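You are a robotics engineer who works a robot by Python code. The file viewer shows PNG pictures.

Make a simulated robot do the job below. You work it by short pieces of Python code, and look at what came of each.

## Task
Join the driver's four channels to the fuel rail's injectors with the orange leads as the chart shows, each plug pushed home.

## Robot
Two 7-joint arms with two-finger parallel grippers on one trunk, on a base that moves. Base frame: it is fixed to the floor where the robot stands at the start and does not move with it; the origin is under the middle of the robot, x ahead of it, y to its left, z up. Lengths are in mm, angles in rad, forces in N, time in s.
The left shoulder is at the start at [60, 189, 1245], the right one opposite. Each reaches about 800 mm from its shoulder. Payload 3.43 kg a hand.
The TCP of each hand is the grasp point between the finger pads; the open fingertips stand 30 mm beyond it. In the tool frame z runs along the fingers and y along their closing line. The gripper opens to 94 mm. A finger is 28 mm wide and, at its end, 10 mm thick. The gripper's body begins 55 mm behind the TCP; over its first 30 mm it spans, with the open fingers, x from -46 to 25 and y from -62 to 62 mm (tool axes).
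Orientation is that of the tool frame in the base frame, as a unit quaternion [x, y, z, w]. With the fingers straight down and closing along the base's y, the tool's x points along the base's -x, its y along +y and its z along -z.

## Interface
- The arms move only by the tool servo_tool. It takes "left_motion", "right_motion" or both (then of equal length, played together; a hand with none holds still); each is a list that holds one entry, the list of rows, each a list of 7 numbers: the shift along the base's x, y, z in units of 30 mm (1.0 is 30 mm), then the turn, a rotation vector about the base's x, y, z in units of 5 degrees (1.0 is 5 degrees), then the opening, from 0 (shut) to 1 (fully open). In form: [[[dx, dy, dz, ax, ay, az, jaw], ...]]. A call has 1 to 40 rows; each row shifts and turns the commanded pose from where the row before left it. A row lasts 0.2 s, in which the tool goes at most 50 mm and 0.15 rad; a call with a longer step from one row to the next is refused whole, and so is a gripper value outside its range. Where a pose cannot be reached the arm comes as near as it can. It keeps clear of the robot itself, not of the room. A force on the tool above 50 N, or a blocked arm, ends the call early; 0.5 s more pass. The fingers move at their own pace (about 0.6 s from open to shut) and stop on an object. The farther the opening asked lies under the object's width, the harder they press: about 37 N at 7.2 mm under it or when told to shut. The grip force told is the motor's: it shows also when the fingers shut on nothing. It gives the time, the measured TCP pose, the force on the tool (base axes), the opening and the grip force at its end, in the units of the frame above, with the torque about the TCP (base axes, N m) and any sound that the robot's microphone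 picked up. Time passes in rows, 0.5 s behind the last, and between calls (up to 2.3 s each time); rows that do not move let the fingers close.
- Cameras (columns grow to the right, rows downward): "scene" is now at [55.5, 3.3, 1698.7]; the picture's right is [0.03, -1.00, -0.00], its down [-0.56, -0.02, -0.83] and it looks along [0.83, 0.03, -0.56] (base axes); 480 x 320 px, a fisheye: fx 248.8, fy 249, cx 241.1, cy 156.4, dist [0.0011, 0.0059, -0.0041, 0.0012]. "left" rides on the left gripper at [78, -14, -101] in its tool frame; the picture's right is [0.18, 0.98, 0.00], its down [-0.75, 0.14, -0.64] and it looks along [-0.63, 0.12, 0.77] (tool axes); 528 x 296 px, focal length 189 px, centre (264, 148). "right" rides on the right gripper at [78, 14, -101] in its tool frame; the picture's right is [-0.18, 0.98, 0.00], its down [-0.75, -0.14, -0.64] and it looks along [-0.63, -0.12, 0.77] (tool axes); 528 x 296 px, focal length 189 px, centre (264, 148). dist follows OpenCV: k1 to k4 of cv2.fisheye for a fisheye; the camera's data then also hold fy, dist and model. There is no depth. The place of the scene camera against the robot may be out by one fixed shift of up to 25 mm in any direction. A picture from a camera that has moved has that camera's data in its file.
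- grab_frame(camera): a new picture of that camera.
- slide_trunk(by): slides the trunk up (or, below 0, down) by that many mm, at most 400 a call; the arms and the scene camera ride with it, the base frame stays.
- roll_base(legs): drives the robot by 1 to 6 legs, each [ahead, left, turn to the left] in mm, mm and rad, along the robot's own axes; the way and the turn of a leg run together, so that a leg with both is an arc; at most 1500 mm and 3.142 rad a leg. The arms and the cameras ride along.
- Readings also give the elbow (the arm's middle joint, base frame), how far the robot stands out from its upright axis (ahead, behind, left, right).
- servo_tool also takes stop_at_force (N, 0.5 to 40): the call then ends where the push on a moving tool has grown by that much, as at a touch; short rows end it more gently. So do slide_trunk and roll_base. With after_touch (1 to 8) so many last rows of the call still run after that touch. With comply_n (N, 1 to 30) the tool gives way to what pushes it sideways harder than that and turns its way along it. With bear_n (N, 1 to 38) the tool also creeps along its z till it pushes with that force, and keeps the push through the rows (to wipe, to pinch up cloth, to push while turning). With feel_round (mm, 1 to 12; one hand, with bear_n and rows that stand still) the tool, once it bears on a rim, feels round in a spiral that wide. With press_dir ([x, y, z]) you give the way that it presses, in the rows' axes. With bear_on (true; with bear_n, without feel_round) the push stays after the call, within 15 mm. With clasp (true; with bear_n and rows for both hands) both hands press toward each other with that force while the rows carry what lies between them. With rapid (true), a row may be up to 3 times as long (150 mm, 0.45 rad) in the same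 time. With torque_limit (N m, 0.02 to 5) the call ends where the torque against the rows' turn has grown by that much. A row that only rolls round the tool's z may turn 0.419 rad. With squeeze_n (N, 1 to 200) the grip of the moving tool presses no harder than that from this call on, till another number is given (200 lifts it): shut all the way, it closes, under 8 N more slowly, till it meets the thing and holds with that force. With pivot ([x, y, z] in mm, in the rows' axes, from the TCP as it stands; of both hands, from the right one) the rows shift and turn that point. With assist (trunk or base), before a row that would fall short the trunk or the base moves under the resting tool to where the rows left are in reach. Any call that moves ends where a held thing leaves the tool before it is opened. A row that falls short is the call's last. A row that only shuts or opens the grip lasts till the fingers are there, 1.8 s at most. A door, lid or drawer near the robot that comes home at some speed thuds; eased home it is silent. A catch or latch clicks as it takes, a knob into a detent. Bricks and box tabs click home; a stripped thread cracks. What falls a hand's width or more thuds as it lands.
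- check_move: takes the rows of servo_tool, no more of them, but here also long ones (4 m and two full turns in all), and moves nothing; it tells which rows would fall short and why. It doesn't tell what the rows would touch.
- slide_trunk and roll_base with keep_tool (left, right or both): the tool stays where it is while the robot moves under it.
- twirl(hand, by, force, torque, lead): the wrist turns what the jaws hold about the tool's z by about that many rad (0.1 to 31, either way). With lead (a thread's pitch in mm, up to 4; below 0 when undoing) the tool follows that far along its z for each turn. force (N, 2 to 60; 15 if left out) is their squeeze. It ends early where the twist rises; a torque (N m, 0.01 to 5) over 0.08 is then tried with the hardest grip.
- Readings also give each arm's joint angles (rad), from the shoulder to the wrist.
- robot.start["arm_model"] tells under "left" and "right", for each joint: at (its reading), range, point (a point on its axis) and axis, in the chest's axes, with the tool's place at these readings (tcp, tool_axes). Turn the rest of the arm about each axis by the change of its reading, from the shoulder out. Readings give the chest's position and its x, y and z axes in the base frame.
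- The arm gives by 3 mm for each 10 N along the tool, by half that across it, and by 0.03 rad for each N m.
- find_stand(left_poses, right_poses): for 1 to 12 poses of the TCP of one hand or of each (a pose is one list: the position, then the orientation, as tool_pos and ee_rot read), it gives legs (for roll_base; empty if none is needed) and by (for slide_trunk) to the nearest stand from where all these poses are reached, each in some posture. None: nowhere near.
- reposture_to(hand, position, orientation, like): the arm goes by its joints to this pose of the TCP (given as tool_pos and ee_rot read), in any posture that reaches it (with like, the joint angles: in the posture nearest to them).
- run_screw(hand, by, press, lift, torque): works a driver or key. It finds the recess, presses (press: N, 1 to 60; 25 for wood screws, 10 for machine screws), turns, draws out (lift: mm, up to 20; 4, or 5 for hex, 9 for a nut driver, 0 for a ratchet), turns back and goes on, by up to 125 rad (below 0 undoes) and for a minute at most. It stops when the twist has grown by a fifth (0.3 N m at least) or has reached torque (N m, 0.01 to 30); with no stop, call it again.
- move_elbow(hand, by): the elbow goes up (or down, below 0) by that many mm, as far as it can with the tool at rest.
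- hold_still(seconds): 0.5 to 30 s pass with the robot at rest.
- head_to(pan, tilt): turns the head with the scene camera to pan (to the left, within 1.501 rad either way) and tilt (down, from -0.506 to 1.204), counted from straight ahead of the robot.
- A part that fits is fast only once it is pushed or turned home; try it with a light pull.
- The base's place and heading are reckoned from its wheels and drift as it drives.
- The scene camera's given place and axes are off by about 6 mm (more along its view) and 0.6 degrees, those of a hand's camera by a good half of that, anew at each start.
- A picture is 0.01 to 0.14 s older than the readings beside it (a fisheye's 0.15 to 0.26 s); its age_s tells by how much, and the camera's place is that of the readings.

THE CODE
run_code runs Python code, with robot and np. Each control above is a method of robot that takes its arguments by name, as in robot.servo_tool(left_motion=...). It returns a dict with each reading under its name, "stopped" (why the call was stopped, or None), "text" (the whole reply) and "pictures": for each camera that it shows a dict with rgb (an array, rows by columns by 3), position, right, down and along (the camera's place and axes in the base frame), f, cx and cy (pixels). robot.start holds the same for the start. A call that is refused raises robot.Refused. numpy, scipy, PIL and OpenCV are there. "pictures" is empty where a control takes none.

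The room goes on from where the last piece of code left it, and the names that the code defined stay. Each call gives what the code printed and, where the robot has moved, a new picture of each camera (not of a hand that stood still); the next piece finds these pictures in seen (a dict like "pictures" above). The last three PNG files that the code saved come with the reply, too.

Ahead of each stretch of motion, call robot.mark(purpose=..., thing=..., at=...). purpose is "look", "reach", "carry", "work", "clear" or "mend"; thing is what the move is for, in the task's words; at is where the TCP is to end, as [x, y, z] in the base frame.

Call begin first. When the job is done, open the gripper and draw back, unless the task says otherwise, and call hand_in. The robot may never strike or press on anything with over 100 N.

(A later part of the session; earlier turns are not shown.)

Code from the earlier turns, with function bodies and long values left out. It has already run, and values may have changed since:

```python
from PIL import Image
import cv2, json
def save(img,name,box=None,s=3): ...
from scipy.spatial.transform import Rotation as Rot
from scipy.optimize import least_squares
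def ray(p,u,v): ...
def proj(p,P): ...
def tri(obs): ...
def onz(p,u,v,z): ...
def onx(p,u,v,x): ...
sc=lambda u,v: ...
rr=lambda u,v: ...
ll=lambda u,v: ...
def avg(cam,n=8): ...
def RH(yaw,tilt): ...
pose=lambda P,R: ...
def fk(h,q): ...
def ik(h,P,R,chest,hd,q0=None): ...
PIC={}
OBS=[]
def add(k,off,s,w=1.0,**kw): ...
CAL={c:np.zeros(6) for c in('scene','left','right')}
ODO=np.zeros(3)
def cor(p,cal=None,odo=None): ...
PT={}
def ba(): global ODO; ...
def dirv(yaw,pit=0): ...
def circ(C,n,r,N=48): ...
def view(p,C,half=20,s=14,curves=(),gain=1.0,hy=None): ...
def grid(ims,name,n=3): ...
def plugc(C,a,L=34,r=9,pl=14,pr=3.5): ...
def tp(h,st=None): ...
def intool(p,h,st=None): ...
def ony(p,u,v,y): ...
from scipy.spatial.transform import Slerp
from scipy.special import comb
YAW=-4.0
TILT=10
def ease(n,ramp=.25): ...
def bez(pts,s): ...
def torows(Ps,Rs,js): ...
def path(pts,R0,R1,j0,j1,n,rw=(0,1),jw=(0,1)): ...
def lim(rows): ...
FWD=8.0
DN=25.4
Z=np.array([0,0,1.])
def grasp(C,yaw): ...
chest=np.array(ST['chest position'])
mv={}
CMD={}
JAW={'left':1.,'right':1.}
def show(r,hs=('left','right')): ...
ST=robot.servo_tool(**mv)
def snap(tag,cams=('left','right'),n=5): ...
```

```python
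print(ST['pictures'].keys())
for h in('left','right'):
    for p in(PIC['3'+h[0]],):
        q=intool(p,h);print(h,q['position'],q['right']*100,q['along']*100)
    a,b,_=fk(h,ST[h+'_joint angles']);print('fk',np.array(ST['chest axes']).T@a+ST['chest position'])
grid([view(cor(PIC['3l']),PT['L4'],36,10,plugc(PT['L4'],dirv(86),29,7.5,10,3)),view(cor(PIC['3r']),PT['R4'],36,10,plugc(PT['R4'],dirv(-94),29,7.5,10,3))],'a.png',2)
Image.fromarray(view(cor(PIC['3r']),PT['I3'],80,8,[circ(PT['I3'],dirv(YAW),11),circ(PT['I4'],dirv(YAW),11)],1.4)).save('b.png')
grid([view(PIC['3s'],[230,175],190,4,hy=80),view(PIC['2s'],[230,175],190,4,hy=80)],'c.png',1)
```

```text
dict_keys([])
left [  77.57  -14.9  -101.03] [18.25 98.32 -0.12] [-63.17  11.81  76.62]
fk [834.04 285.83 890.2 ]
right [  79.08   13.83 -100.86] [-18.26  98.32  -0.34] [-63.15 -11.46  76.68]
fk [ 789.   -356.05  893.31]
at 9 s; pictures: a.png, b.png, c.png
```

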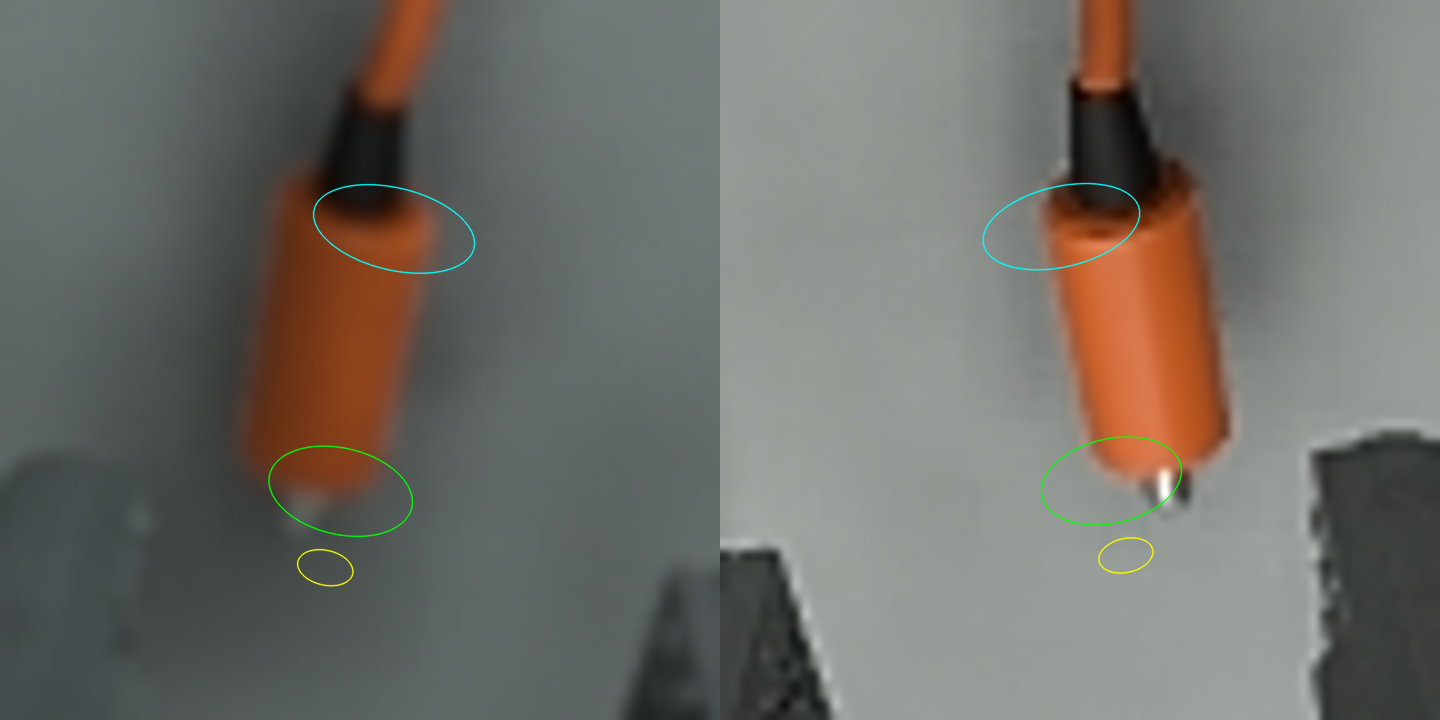

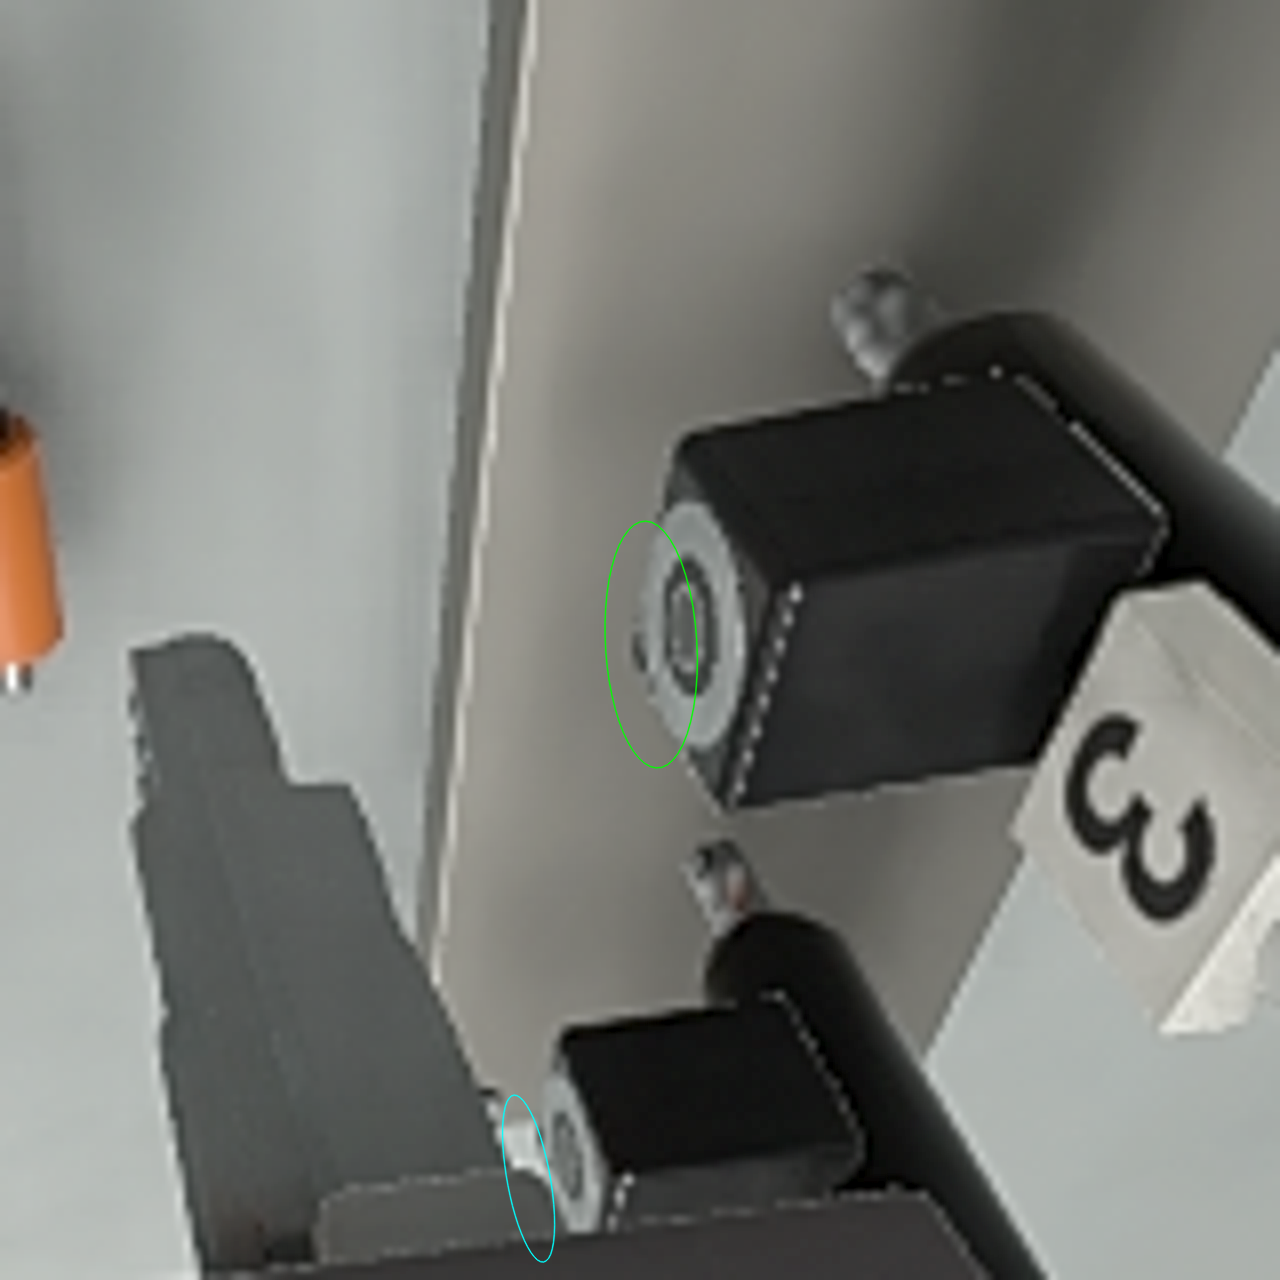

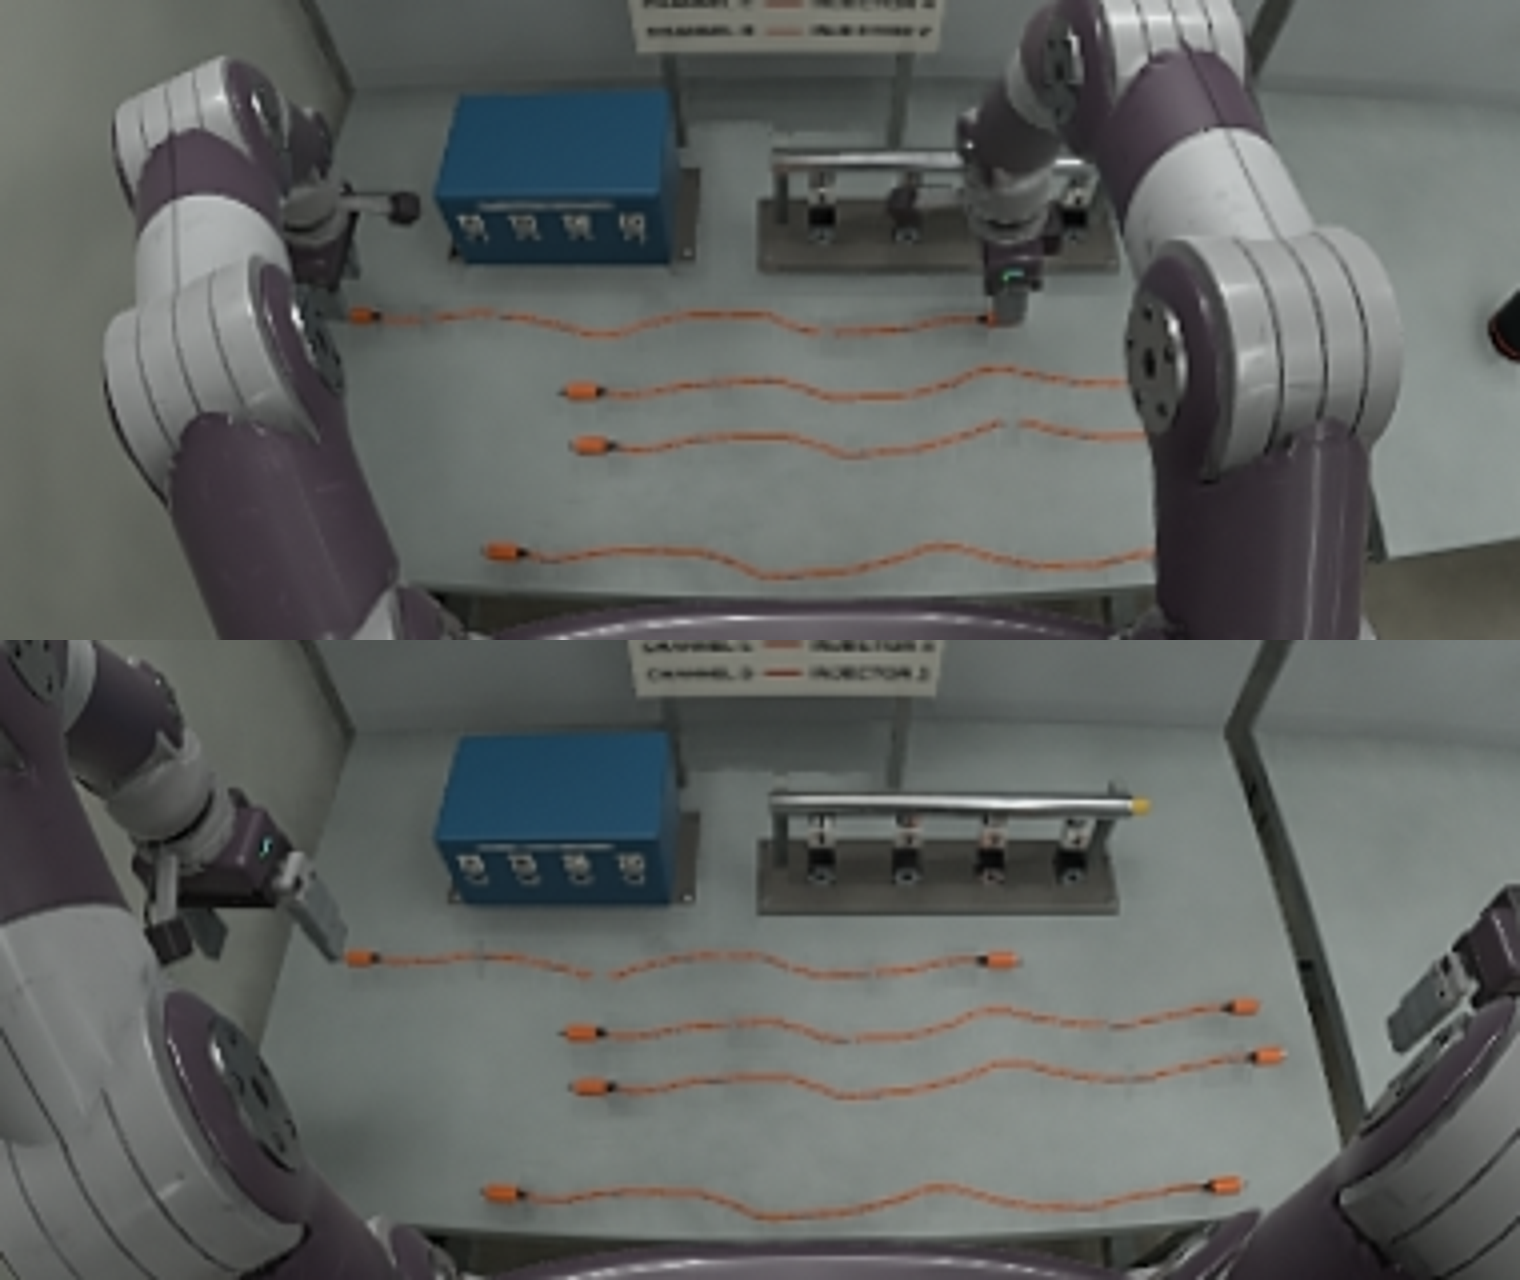

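```python
NOM={}
for h,sg in(('left',-1),('right',1)):
    al=np.array([-.6316,-.1175*sg,.7663]);rt=np.array([-.1829*sg,.9831,0]);al/=np.linalg.norm(al);rt-=al*(rt@al);rt/=np.linalg.norm(rt)
    NOM[h]=dict(position=np.array([78.,14.4*sg,-101.2]),right=rt,down=np.cross(al,rt),along=al,f=189.4,cx=264.,cy=148.,cam=h)
def tcam(k):
    p=PIC[k];return dict(cor(NOM[p['cam']],TC[p['cam']]),rgb=p['rgb'])
TC={'left':np.zeros(6),'right':np.zeros(6)}
def fing(w):
    return [np.array([[13.5,s*w/2,-30],[13.5,s*w/2,30],[-13.5,s*w/2,30],[-13.5,s*w/2,-30]]) for s in(-1,1)]
for nm,ks in(('a.png',(('1r',93.9),('3r',39.6))),('b.png',(('1l',94.1),('3l',39.0)))):
    ims=[]
    for k,w in ks:
        for s in(-1,1):
            c=np.round(proj(tcam(k),[0,s*w/2,22]));print(k,s,c-30);ims.append(view(tcam(k),c,30,12,fing(w),1.5))
    grid(ims,nm,2)
```

```text
1r -1 [176. 103.]
1r 1 [297.  84.]
3r -1 [209.  98.]
3r 1 [260.  90.]
1l -1 [171.  84.]
1l 1 [292. 103.]
3l -1 [208.  90.]
3l 1 [258.  98.]
at 9 s; pictures: a.png, b.png
```

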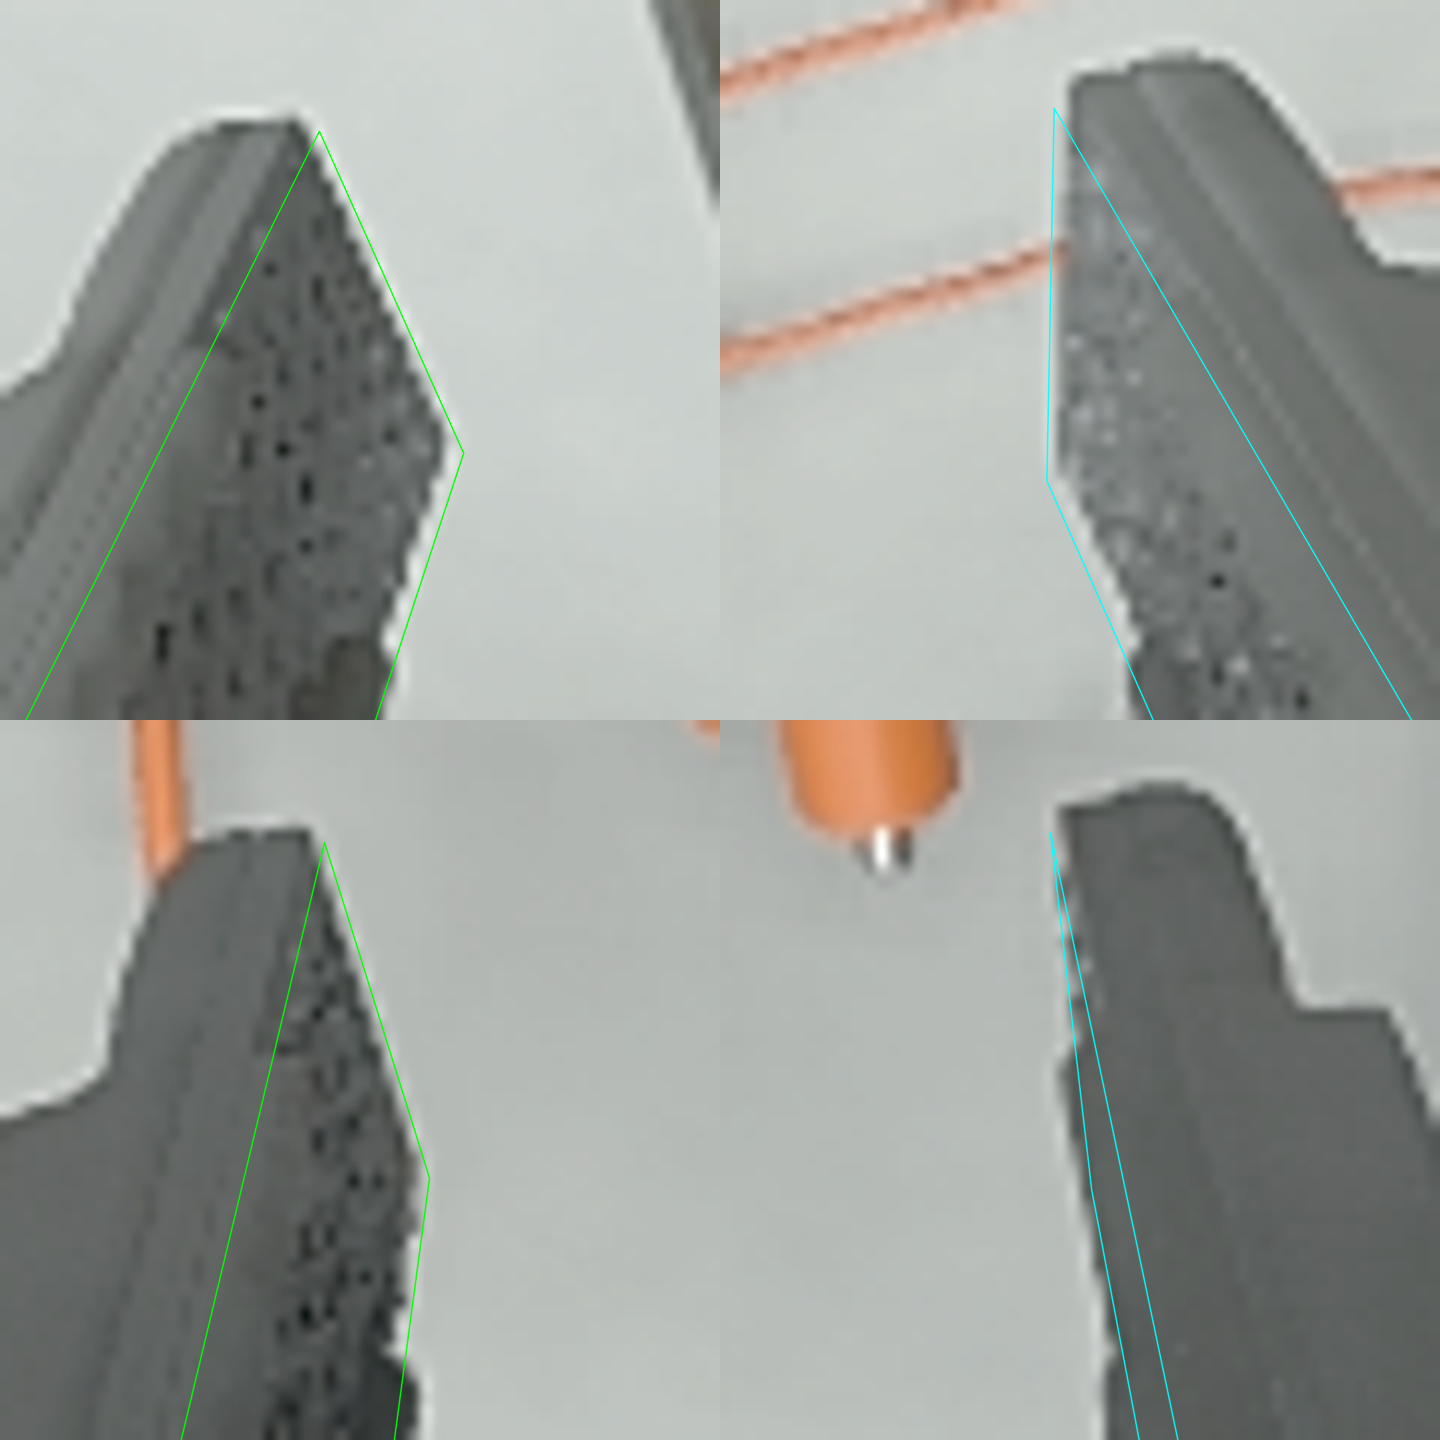

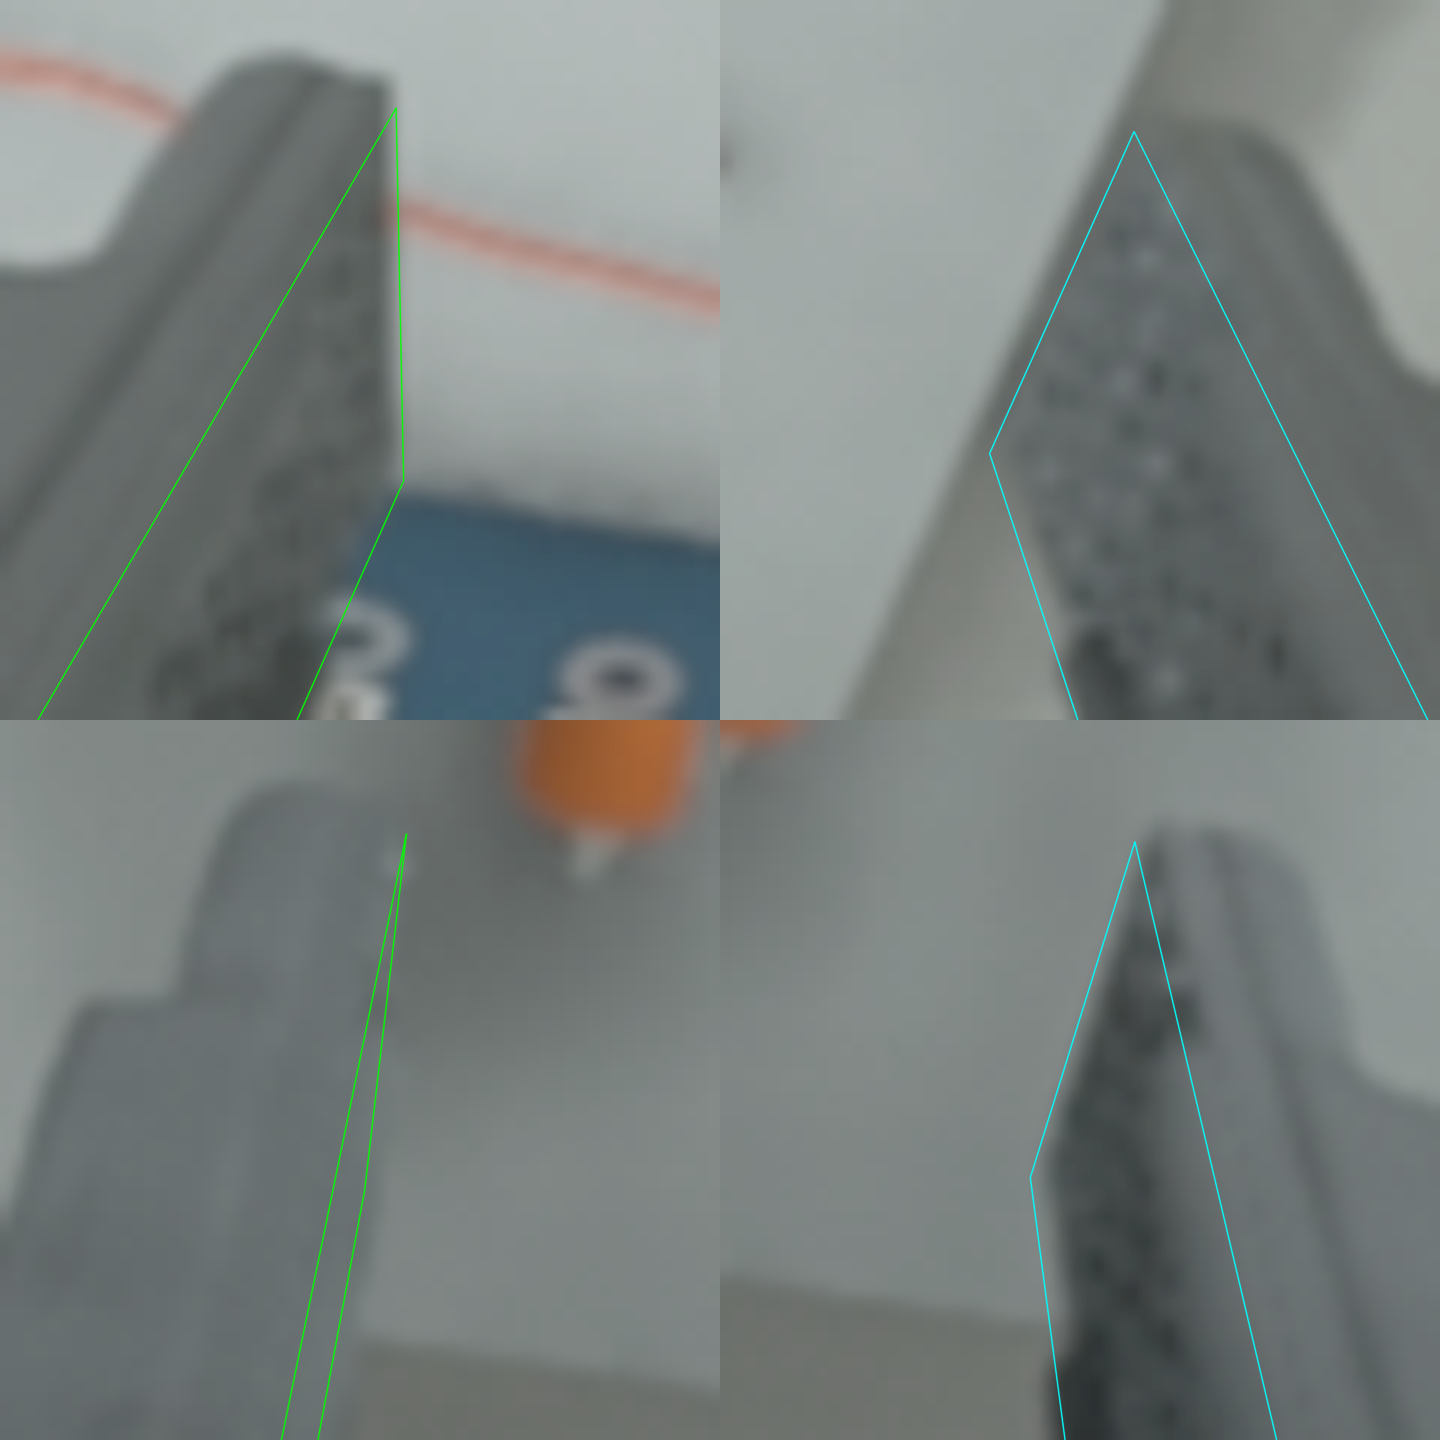

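```python
from scipy.spatial import ConvexHull
from scipy.ndimage import map_coordinates,gaussian_filter
for h in NOM:NOM[h].update(cx=263.5,cy=147.5)
def fixc(p):
    if not p.get('fx_'):p['cx']-=.5;p['cy']-=.5;p['fx_']=1
for p in PIC.values():fixc(p)
def snap(tag,cams=('left','right'),n=5):
    for c in cams:PIC[tag+c[0]]=dict(avg(c,n)[0],cam=c,old=False,st={k:v for k,v in ST.items() if k!='pictures'});fixc(PIC[tag+c[0]])
def hull(p,C,a,L,r):
    q=proj(p,np.vstack([circ(C+a*L/2,a,r,36),circ(C-a*L/2,a,r,36)]));return ConvexHull(q),q
def sd(H,E):return (E@H.equations[:,:2].T+H.equations[:,2]).max(1)
def outline(H,q,step=1.0):
    v=q[H.vertices];v=np.vstack([v,v[:1]]);s=np.r_[0,np.cumsum(np.linalg.norm(np.diff(v,axis=0),axis=1))];t=np.arange(0,s[-1],step)
    P=np.c_[np.interp(t,s,v[:,0]),np.interp(t,s,v[:,1])];T=np.roll(P,-1,0)-np.roll(P,1,0);T/=np.linalg.norm(T,axis=1)[:,None];return P,np.c_[T[:,1],-T[:,0]]
def edges(img,P,N,w,thr):
    t=np.arange(-w,w+.01,.1);X=P[:,None]+N[:,None]*t[None,:,None];v=map_coordinates(img,[X[...,1],X[...,0]],order=3)
    g=-np.gradient(v,t,axis=1);i=g.argmax(1);ok=(g.max(1)>thr)&(i>1)&(i<len(t)-2);return X[np.arange(len(P)),i],ok
PL,PR=29.,7.5
def fitplug(p,C,yaw,free=False):
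    im=p['rgb'].astype(float);ch=gaussian_filter((im[...,0]-im[...,2])/np.sqrt(im.sum(2)+30),.5)
    x=np.array([C[0],C[1],yaw,PL,PR]);un=lambda x:(np.array([x[0],x[1],C[2]]),dirv(x[2]),x[3],x[4])
    m=(ch>2.5).astype(np.float32);H,q=hull(p,*un(x));best=None
    T=np.zeros(m.shape,np.uint8);cv2.fillConvexPoly(T,np.round(q[H.vertices]).astype(np.int32),1);vs,us=np.nonzero(T)
    best=max(((m[np.clip(vs+j,0,m.shape[0]-1),np.clip(us+i,0,m.shape[1]-1)].mean(),i,j) for i in range(-12,13) for j in range(-12,13)))
    x[:2]=onz(p,*(proj(p,C)+best[1:]),C[2])[:2]
    for w in(3,2,1.5):
        c,a,L,r_=un(x);H,q=hull(p,c,a,L,r_);P,N=outline(H,q);Hb,_=hull(p,c-a*(L/2+5),a,10,4.5)
        E,ok=edges(ch,P,N,w,.5);E=E[ok&(sd(Hb,P)>1.2)]
        s=least_squares(lambda x:np.r_[sd(hull(p,*un(x))[0],E),(x[3:]-[PL,PR])*(.01 if free else 30)],x,loss='soft_l1',f_scale=.3,diff_step=1e-6);x=s.x
    return un(x)[0],x[2],x[3:],round(float(np.sqrt(np.mean(s.fun**2))),2)
for k,n in[('3l','L4'),('3r','R4'),('1r','R1'),('1r','R2'),('1r','R3'),('1r','R4'),('1l','L2'),('1l','L3'),('1l','L4')]:
    f=fitplug(PIC[k],PT[n],86 if n[0]=='L' else -94,True);print(k,n,f,proj(PIC[k],f[0]),[o[2:4] for o in OBS if o[:2]==(k,n)])
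    OBS=[o for o in OBS if o[:2]!=(k,n)]+[(k,n,*proj(PIC[k],f[0]),1.5)]
def fitring(p,C,rr_=11.,yaw=None,sign=1,thr=4,mask=None):
    # free 3D centre, known radius and axis
    n=dirv(YAW if yaw is None else yaw);g=gaussian_filter(p['rgb'][...,0].astype(float),.4)*sign;x=np.array(C,float)
    for w in(2.5,1.8,1.3):
        q=proj(p,circ(x,n,rr_));P,N=outline(ConvexHull(q),q);E,ok=edges(g,P,N,w,thr)
        if mask is not None:ok&=mask(P)
        E=E[ok];s=least_squares(lambda x:np.r_[sd(ConvexHull(proj(p,circ(x,n,rr_))),E),(x-C)*.01],x,loss='soft_l1',f_scale=.25,diff_step=1e-6);x=s.x
    return x,proj(p,x),len(E),round(float(np.sqrt(np.mean(s.fun**2))),2)
o3=np.round(proj(cor(dict(PIC['3r'],cx=264,cy=148)),PT['I3']))-80
for n,uv in(('I3',(692,627)),('I4',(570,1152))):
    u,v=o3+(np.array(uv)+.5)/8-.5;f=fitring(PIC['3r'],onz(PIC['3r'],u,v,861));print(n,u,v,f)
    OBS.append(('3r',n,u,v,1.5))
```

```text
3l L4 (array([840.05, 290.38, 809.81]), np.float64(85.8732951787458), array([25.91,  6.85]), 0.11) [259.77  83.35] []
3r R4 (array([ 797.67, -364.63,  809.84]), np.float64(-93.56498073173088), array([25.94,  7.01]), 0.17) [270.51  83.79] []
1r R1 (array([ 536.49, -544.23,  809.83]), np.float64(-93.67754228562208), array([29.  ,  6.99]), 0.23) [304.74  22.2 ] [(304.4, 22.4)]
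1r R2 (array([ 660.98, -625.38,  809.81]), np.float64(-92.74086443563998), array([29.  ,  7.15]), 0.15) [275.12  95.14] [(274.8, 95.2)]
1r R3 (array([ 717.9 , -615.04,  809.82]), np.float64(-91.34897123274867), array([29.  ,  7.06]), 0.13) [283.94 115.27] [(283.6, 115.4)]
1r R4 (array([ 792.85, -365.56,  809.84]), np.float64(-93.62293444115711), array([29.  ,  6.91]), 0.28) [387.14 119.46] [(386.2, 119.8)]
1l L2 (array([686.35,  34.12, 809.78]), np.float64(87.1577964643346), array([29.  ,  6.62]), 0.27) [161.03  28.39] [(162.0, 28.8)]
1l L3 (array([742.86,  44.16, 809.86]), np.float64(87.6562380328028), array([29. ,  6.8]), 0.24) [172.19  61.26] [(173.2, 61.4)]
1l L4 (array([839.34, 292.64, 809.81]), np.float64(86.72182741252239), array([29. ,  6.4]), 0.16) [282.99 115.43] [(283.8, 115.6)]
I3 358.0625 93.9375 (array([ 861.84, -359.57,  859.96]), array([357.88,  94.05]), 68, 0.32)
I4 342.8125 159.5625 (array([ 856.11, -442.3 ,  860.45]), array([342.64, 160.01]), 43, 0.26)
at 9 s; pictures: none, as the robot has not moved
```

```python
PL,PR=26.,7.0
PY={}
for k,n in[('1r','R1'),('1r','R2'),('1r','R3'),('1r','R4'),('1l','L2'),('1l','L3'),('1l','L4'),('3l','L4'),('3r','R4')]:
    f=fitplug(PIC[k],PT[n],86 if n[0]=='L' else -94);print(k,n,f,proj(PIC[k],f[0]));PY[n]=f[1]
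    OBS=[o for o in OBS if o[:2]!=(k,n)]+[(k,n,*proj(PIC[k],f[0]),1.5)]
cp=lambda o,u,v:np.array(o)+(np.array([u,v])%720+.5)/12-.5
FT=[('right',-1,1,93.9,cp((176,103),298,120)),('right',-1,-1,93.9,cp((176,103),447,435)),('right',1,1,93.9,cp((297,84),1071,76)),('right',1,-1,93.9,cp((297,84),1057,460)),
('right',-1,1,39.6,cp((209,98),311,828)),('right',-1,-1,39.6,cp((209,98),420,1165)),('right',1,1,39.6,cp((260,90),1058,806)),
('left',-1,1,94.1,cp((171,84),392,75)),('left',-1,-1,94.1,cp((171,84),399,462)),('left',1,1,94.1,cp((292,103),1155,116)),('left',1,-1,94.1,cp((292,103),1000,437)),
('left',1,1,39.,cp((258,98),1152,824)),('left',1,-1,39.,cp((258,98),1046,1160))]
def ba(verbose=True):
    global ODO
    names=sorted({o[1] for o in OBS if sum(q[1]==o[1] for q in OBS)>1});ob=[o for o in OBS if o[1] in names]
    X0=[tri([(PIC[k],u,v) for k,n,u,v,w in ob if n==m])[0] for m in names];cs=list(CAL);ks=sorted({o[0] for o in ob});nk=len(ks)
    ix=names.index;pl=[i for i,n in enumerate(names) if n[0] in'LR' and len(n)==2]
    g={k:([ix(o[1]) for o in ob if o[0]==k],np.array([o[2:] for o in ob if o[0]==k])) for k in ks}
    def f(x):
        X=x[24+6*nk:].reshape(-1,3);r=[];N=x[24:24+6*nk].reshape(-1,6)
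        for j,k in enumerate(ks):
            p=PIC[k];pc=cor(p,x[6*cs.index(p['cam']):][:6]+N[j],x[18:21]);i,o=g[k];r.append(((proj(pc,X[i])-o[:,:2])*o[:,2:]/.4).ravel())
        for h,s,e,w,uv in FT:r.append((proj(cor(NOM[h],x[6*cs.index(h):][:6]),[e*(13.5+x[21]),s*(w/2+x[22]),30+x[23]])-uv)/.4)
        for row in(['A','B','C','D'],['I1','I2','I3','I4']):
            Y=X[[ix(n) for n in row]];r+=[np.diff(Y,2,axis=0).ravel()/.1,np.diff(Y[:,2])/.1]
        return np.r_[np.concatenate(r),x[:6]/([15]*3+[.008]*3),x[6:18]/(([2.5]*3+[.005]*3)*2),x[18:21]/[8,8,.015],x[21:24]/.7,(N/([.6]*3+[.002]*3)).ravel(),(X[pl,2]-X[pl,2].mean())/.2]
    s=least_squares(f,np.r_[np.zeros(24+6*nk),np.ravel(X0)],x_scale='jac',max_nfev=12)
    for i,c in enumerate(cs):
        CAL[c]=s.x[6*i:6*i+6];print(c,CAL[c][:3],np.degrees(CAL[c][3:]))
        if c in TC:TC[c]=CAL[c]
    ODO=s.x[18:21];print('odo',ODO*[1,1,57.3],'fing',s.x[21:24],'rms',np.sqrt(np.mean(s.fun[:2*len(ob)]**2))*.4)
    for n,X in zip(names,s.x[24+6*nk:].reshape(-1,3)):
        PT[n]=X
        if verbose or n[0] in'ABCDI':print(n,X)
    print('yaw',[np.degrees(np.arctan2(*(PT[a]-PT[b])[:2]*[-1,1])) for a,b in(('A','D'),('I1','I4'))])
    if verbose:
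      for k,n in zip(ks,s.x[24:24+6*nk].reshape(-1,6)):print(k,n*([1]*3+[57.3]*3))
ba()
for k,n in[('3l','L4'),('3r','R4')]:print(fitplug(cor(PIC[k]),PT[n],PY[n],True))
```

```text
1r R1 (array([ 536.42, -545.85,  809.83]), np.float64(-93.54119681199806), array([26.,  7.]), 0.15) [303.84  22.42]
1r R2 (array([ 660.81, -626.95,  809.81]), np.float64(-92.6707472822288), array([26.,  7.]), 0.13) [274.43  95.23]
1r R3 (array([ 717.88, -616.56,  809.82]), np.float64(-91.99254884793281), array([26.,  7.]), 0.14) [283.33 115.39]
1r R4 (array([ 792.72, -367.78,  809.84]), np.float64(-93.25036715107865), array([26.,  7.]), 0.29) [386.2  119.61]
1l L2 (array([686.41,  35.41, 809.78]), np.float64(86.8125461817189), array([26.,  7.]), 0.35) [161.77  28.53]
1l L3 (array([742.94,  46.03, 809.86]), np.float64(87.23805621239568), array([26.,  7.]), 0.3) [173.14  61.42]
1l L4 (array([839.34, 293.67, 809.81]), np.float64(85.34763813429437), array([26.,  7.]), 0.26) [283.4  115.47]
3l L4 (array([840.04, 290.26, 809.81]), np.float64(85.8420774642578), array([26.  ,  6.98]), 0.18) [259.79  83.24]
3r R4 (array([ 797.66, -364.66,  809.84]), np.float64(-93.58896422440517), array([26.,  7.]), 0.18) [270.51  83.81]
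scene [ 4.06  0.36 -2.74] [0.08 0.25 0.58]
left [-0.81  0.89  0.45] [ 0.01 -0.01 -0.1 ]
right [-0.07  0.58  1.15] [-0.04 -0.08  0.14]
odo [-6.99  5.    0.12] fing [ 0.05  0.61 -0.07] rms 0.20757751326191412
A [897.36 150.08 858.11]
B [893.57  96.1  858.11]
C [889.77  42.12 858.12]
D [885.98 -11.87 858.12]
I1 [ 873.72 -193.93  859.91]
I2 [ 867.73 -277.48  859.91]
I3 [ 861.75 -361.01  859.91]
I4 [ 855.79 -444.53  859.9 ]
L1 [585.45 114.1  807.59]
L2 [687.8   33.43 807.59]
L3 [744.48  44.31 807.62]
L4 [840.96 292.69 807.55]
R1 [ 538.25 -546.29  807.58]
R2 [ 663.01 -628.09  807.57]
R3 [ 720.45 -617.62  807.57]
R4 [ 796.96 -367.57  807.53]
boxL [904.83 179.41 919.74]
boxR [891.35 -46.14 924.4 ]
cA [1033.23 -168.35 1092.7 ]
cB [1033.3  -168.46 1055.55]
cC [1032.88 -168.1  1018.52]
cD [1032.82 -167.63  981.37]
cap [ 886.08 -506.82  931.7 ]
railL [ 911.93 -147.15  930.28]
s1 [ 880.11 -141.57  809.02]
s2 [897.75 -59.09 802.28]
yaw [np.float64(-4.020648475606378), np.float64(-4.093814658041578)]
0l [ 0.06 -0.12 -0.12 -0.01 -0.01  0.04]
0r [ 0.1  -0.13  0.32  0.06 -0.01 -0.03]
0s [ 0.08 -0.05 -0.03  0.04  0.06  0.04]
1l [-0.   -0.12  0.1   0.04 -0.    0.  ]
1r [-0.21  0.03 -0.17 -0.01  0.01 -0.01]
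1s [-0.07  0.06  0.02 -0.03 -0.04 -0.  ]
3l [-0.07 -0.1  -0.04  0.01 -0.01 -0.  ]
3r [ 0.09  0.15 -0.4  -0.04 -0.    0.01]
(array([840.83, 292.99, 807.55]), np.float64(85.94093954610226), array([26.3 ,  6.96]), 0.11)
(array([ 796.98, -367.21,  807.53]), np.float64(-93.715312584367), array([26.29,  7.1 ]), 0.16)
at 9 s; pictures: none, as the robot has not moved
```

```python
FWD=10.;DN=25.6;PZ=807.5
def campose(k):
    p=PIC[k];n=NOM[p['cam']];R=Rot.from_matrix(np.c_[p['right'],p['down'],p['along']]@np.c_[n['right'],n['down'],n['along']].T)
    return p['position']-R.apply(n['position']),R
def go(n,check=False,**kw):
    global ST
    mv={};new={}
    for h in('left','right'):
        if h in kw:
            d=kw.pop(h);P,R=d.get('frm') or CMD[h];R1=d.get('R',R);j=d.get('jaw',JAW[h]);to=d.get('to',P+d.get('by',0))
            mv[h+'_motion']=[torows(*path([P,*d.get('via',[]),to],R,R1,JAW[h],j,n,d.get('rw',(0,1)),d.get('jw',(0,1))))];new[h]=(np.array(to,float),R1,j)
    if check:print([lim(v[0]) for v in mv.values()],robot.check_move(**mv)['text']);return
    ST=robot.servo_tool(**mv,**kw)
    for h,(P,R,j) in new.items():CMD[h]=(P,R);JAW[h]=j
    show(ST,list(new))
    if ST['stopped'] or 'bear_n' in kw or 'comply_n' in kw:
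        for h in new:CMD[h]=(tp(h)[0],CMD[h][1])
    return ST
a={}
for h,n in(('left','L4'),('right','R4')):
    print(campose('3'+h[0])[0],tp(h)[0]);CMD[h]=(campose('3'+h[0])[0],CMD[h][1])
    G,RG=grasp(PT[n],PY[n]);a[h]=dict(via=[G+Z*35],to=G,R=RG)
robot.mark(purpose="reach",thing="plugs of the first orange lead",at=list(map(float,a['left']['to'])))
go(6,**a,stop_at_force=4)
snap('4')
ims=[]
for k,n in[('4l','L4'),('4r','R4')]:
    print(campose(k)[0]);f=fitplug(cor(PIC[k]),PT[n],PY[n],True);print(f)
    print(tri([(cor(PIC[k]),*proj(cor(PIC[k]),f[0]))]+[(cor(PIC[o[0]]),o[2],o[3]) for o in OBS if o[:2]==('3'+k[1],n)]))
    ims.append(view(cor(PIC[k]),PT[n],45,8,plugc(PT[n],dirv(PY[n]),26,7,10,3)))
grid(ims,'a.png',2)
```

```text
[834.35 285.53 888.73] [833.9 285.1 888.8]
[ 789.97 -356.09  891.52] [ 790.1 -357.1  892.1]
t 11.5 stopped None chest [305.8, -133.8, 1244.3]
  left [840.8 280.7 833.7] err [ 0.56 -2.02  0.55] [-0.02 -0.23  0.23] F [0.1, 0.1, -0.4] T [-0.01, -0.01, 0.01] w 39.0 0.0
  right [ 797.3 -358.2  833.2] err [-0.28 -0.61  0.07] [ 0.02  0.06 -0.32] F [-0.2, -1.2, -0.2] T [0.0, -0.01, 0.01] w 39.6 0.0
  >> left joints allow a turn about the tool's z of: [4.363, -1.571]
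  >> right joints allow a turn about the tool's z of: [1.047, -5.061]
[839.3  281.36 833.86]
(array([840.75, 292.36, 807.55]), np.float64(85.60666764788563), array([26.47,  7.05]), 0.33)
(array([840.73, 293.82, 806.  ]), [array([-0.1,  0. ]), array([0.1, 0. ])])
[ 799.38 -358.81  831.92]
(array([ 798.88, -368.59,  807.53]), np.float64(-93.90821206560084), array([26.59,  7.03]), 0.11)
(array([ 798.11, -366.9 ,  808.82]), [array([-1.4, -0.2]), array([1.1, 0.1])])
at 12 s; pictures: scene, right, left, a.png
```

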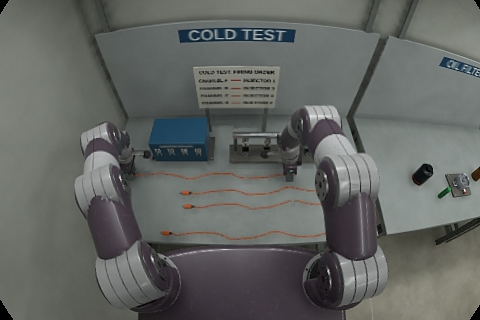

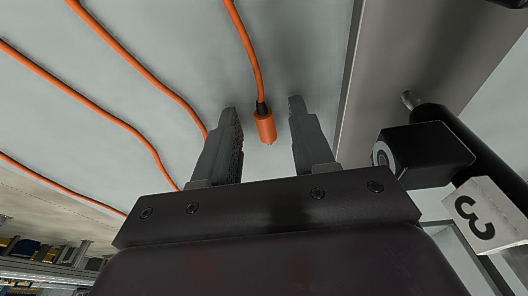

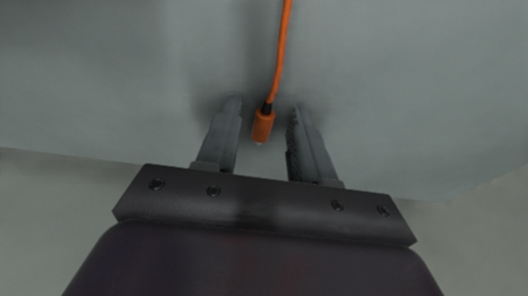

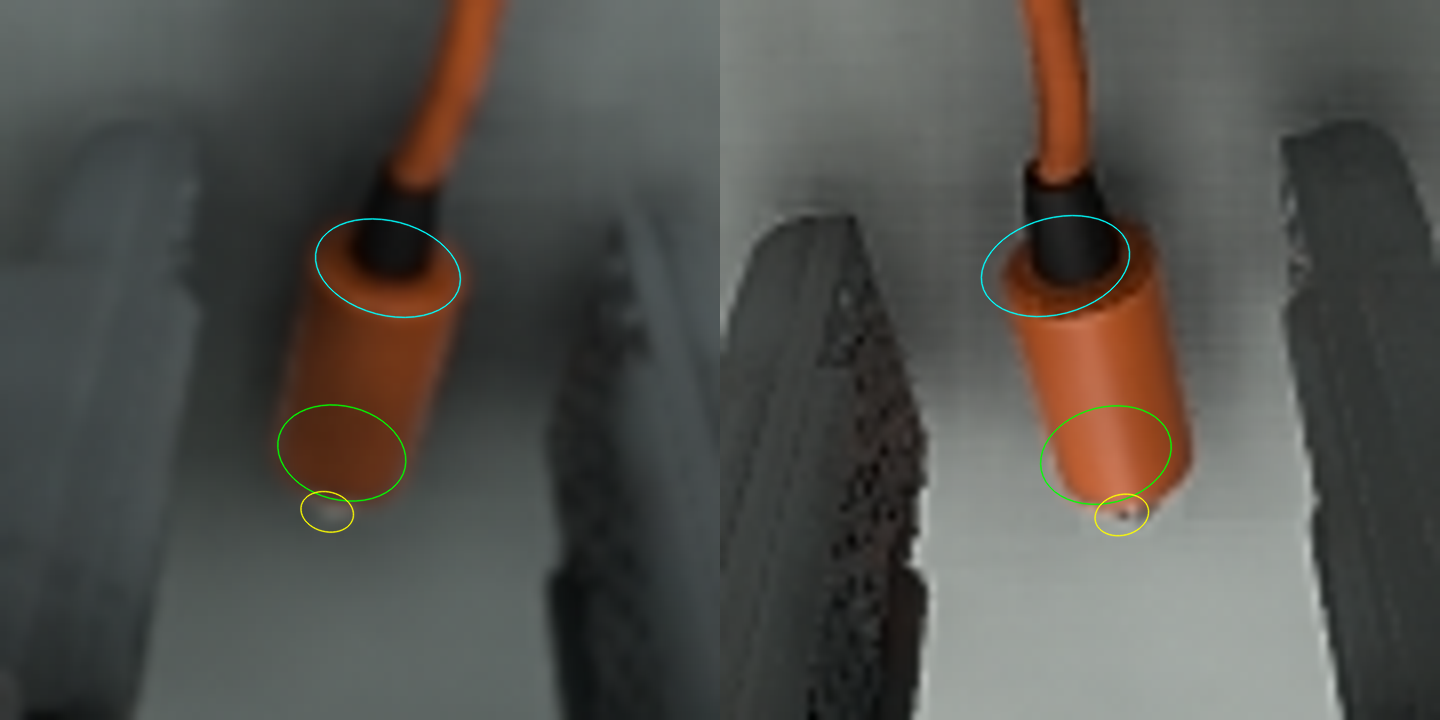

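```python
def rows_(h,by,rest=0,j=None,n=1):
    j=JAW[h] if j is None else j;JAW[h]=j;CMD[h]=(CMD[h][0]+by,CMD[h][1])
    return [[[*map(float,np.array(by)/30/n),0,0,0,j]]*n+[[0,0,0,0,0,0,j]]*rest]
ST=robot.servo_tool(left_motion=rows_('left',-1.5*Z,3),right_motion=rows_('right',-1.5*Z,3));show(ST)
```

```text
t 12.5 stopped None chest [305.6, -133.8, 1244.2]
  left [839.8 279.5 833.2] err [-0.44 -3.22  1.55] [-0.02 -0.23  0.23] F [-0.2, -0.4, 0.6] T [-0.01, 0.0, -0.05] w 39.0 0.0
  right [ 797.1 -358.6  832.7] err [-0.48 -1.01  1.07] [ 0.02  0.06 -0.32] F [0.2, 0.7, -0.3] T [0.02, 0.01, -0.02] w 39.6 0.1
  >> left joints allow a turn about the tool's z of: [4.363, -1.571]
  >> right joints allow a turn about the tool's z of: [1.047, -5.061]
at 13 s; pictures: scene
```

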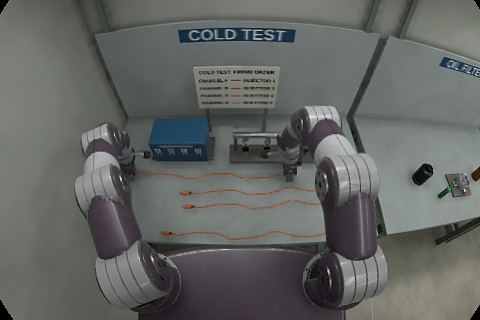

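```python
snap('5')
for c,n in(('l','L4'),('r','R4')):
    print(campose('4'+c)[0],campose('5'+c)[0])
    for k in('4','5'):
        p=dict(cor(PIC['4'+c]),rgb=PIC[k+c]['rgb']);print(k,c,fitplug(p,PT[n],PY[n],True))
print(ST['text'])
```

```text
[839.3  281.36 833.86] [839.38 280.51 832.91]
4 l (array([840.75, 292.36, 807.55]), np.float64(85.60666764788563), array([26.47,  7.05]), 0.33)
5 l (array([840.54, 293.71, 807.55]), np.float64(85.50359364282188), array([26.66,  7.16]), 0.27)
[ 799.38 -358.81  831.92] [ 799.25 -359.29  831.4 ]
4 r (array([ 798.88, -368.59,  807.53]), np.float64(-93.90821206560084), array([26.59,  7.03]), 0.11)
5 r (array([ 798.92, -368.68,  807.53]), np.float64(-93.86235784123042), array([26.59,  7.06]), 0.11)
t: 12.5
left_tool_pos: [839.8, 279.5, 833.2]
left_ee_rot: [-0.68, 0.728, 0.058, 0.065]
left_contact_force: [-0.2, -0.4, 0.6]
left_mean force: [-0.05, 0.01, -0.3]
left_wrist_torque: [-0.01, 0.0, -0.05]
left_grip_width: 39.0
left_finger_force: 0.0
left_joint angles: [0.461, 1.374, 0.237, 0.906, -0.293, 0.56, 1.346]
left_elbow: [662.7, 169.7, 1235.3]
right_tool_pos: [797.1, -358.6, 832.7]
right_ee_rot: [0.728, 0.68, -0.064, 0.059]
right_contact_force: [0.2, 0.7, -0.3]
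right_mean force: [-0.28, -0.03, 0.4]
right_wrist_torque: [0.02, 0.01, -0.02]
right_grip_width: 39.6
right_finger_force: 0.1
right_joint angles: [-0.07, 1.159, 0.452, 1.105, -0.393, 0.468, 2.002]
right_elbow: [653.6, -326.9, 1268.1]
left joints allow a turn about the tool's z of: [4.363, -1.571]
right joints allow a turn about the tool's z of: [1.047, -5.061]
trunk travel left (down, up): [-817.0, 173.0]
robot x, y, heading: [303.5, -134.3, -0.053]
stands out: [560.0, 255.0, 483.0, 258.0]
chest position: [305.6, -133.8, 1244.2]
chest axes: [[0.9981, -0.0609, -0.0025], [0.0609, 0.9981, -0.0009], [0.0026, 0.0007, 1.0]]
head pan, tilt: [0.002, 0.979]
at 13 s; pictures: none, as the robot has not moved
```

```python
O3=np.zeros(3)
ST=robot.servo_tool(left_motion=rows_('left',O3,1,0.),right_motion=rows_('right',O3,1,0.));show(ST)
snap('6')
AX=dirv(YAW)
def pre(n,gap=14):
    S_=PT[n].copy();return grasp(S_-AX*(13+10+gap),YAW)
for h in CMD:CMD[h]=((tp(h)[0]+campose('6'+h[0])[0])/2,CMD[h][1])
for n in'ABCD':PT[n][2]=859.5
def carry(ln,rn):
    a={}
    for h,n in(('left',ln),('right',rn)):
        G,RG=pre(n);P=CMD[h][0];a[h]=dict(via=[P+Z*75-AX*max(0,(P-G)@AX+45),G-AX*65+Z*15],to=G,R=RG,rw=(.12,.9))
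    return a
a=carry('D','I2');go(19,check=True,**a)
grid([view(cor(PIC[k]),PT[n],45,8,gain=1.3) for k,n in[('6l','L4'),('6r','R4')]],'a.png',2)
```

```text
t 13.3 stopped None chest [305.7, -133.8, 1244.2]
  left [839.9 279.3 832.8] err [-0.34 -3.42  1.15] [-0.09 -0.09 -0.33] F [-0.4, -0.4, 0.2] T [0.01, 0.03, -0.02] w 13.3 37.8
  right [ 797.7 -359.8  832. ] err [ 0.12 -2.21  0.37] [-0.07  0.   -0.15] F [0.3, 0.0, 0.4] T [0.03, 0.0, -0.04] w 13.5 37.4
  >> left joints allow a turn about the tool's z of: [4.363, -1.571]
  >> right joints allow a turn about the tool's z of: [1.047, -5.061]
[(np.float64(27.8), np.float64(0.129)), (np.float64(11.4), np.float64(0.129))] every row is in reach
at 13 s; pictures: scene, right, left, a.png
```

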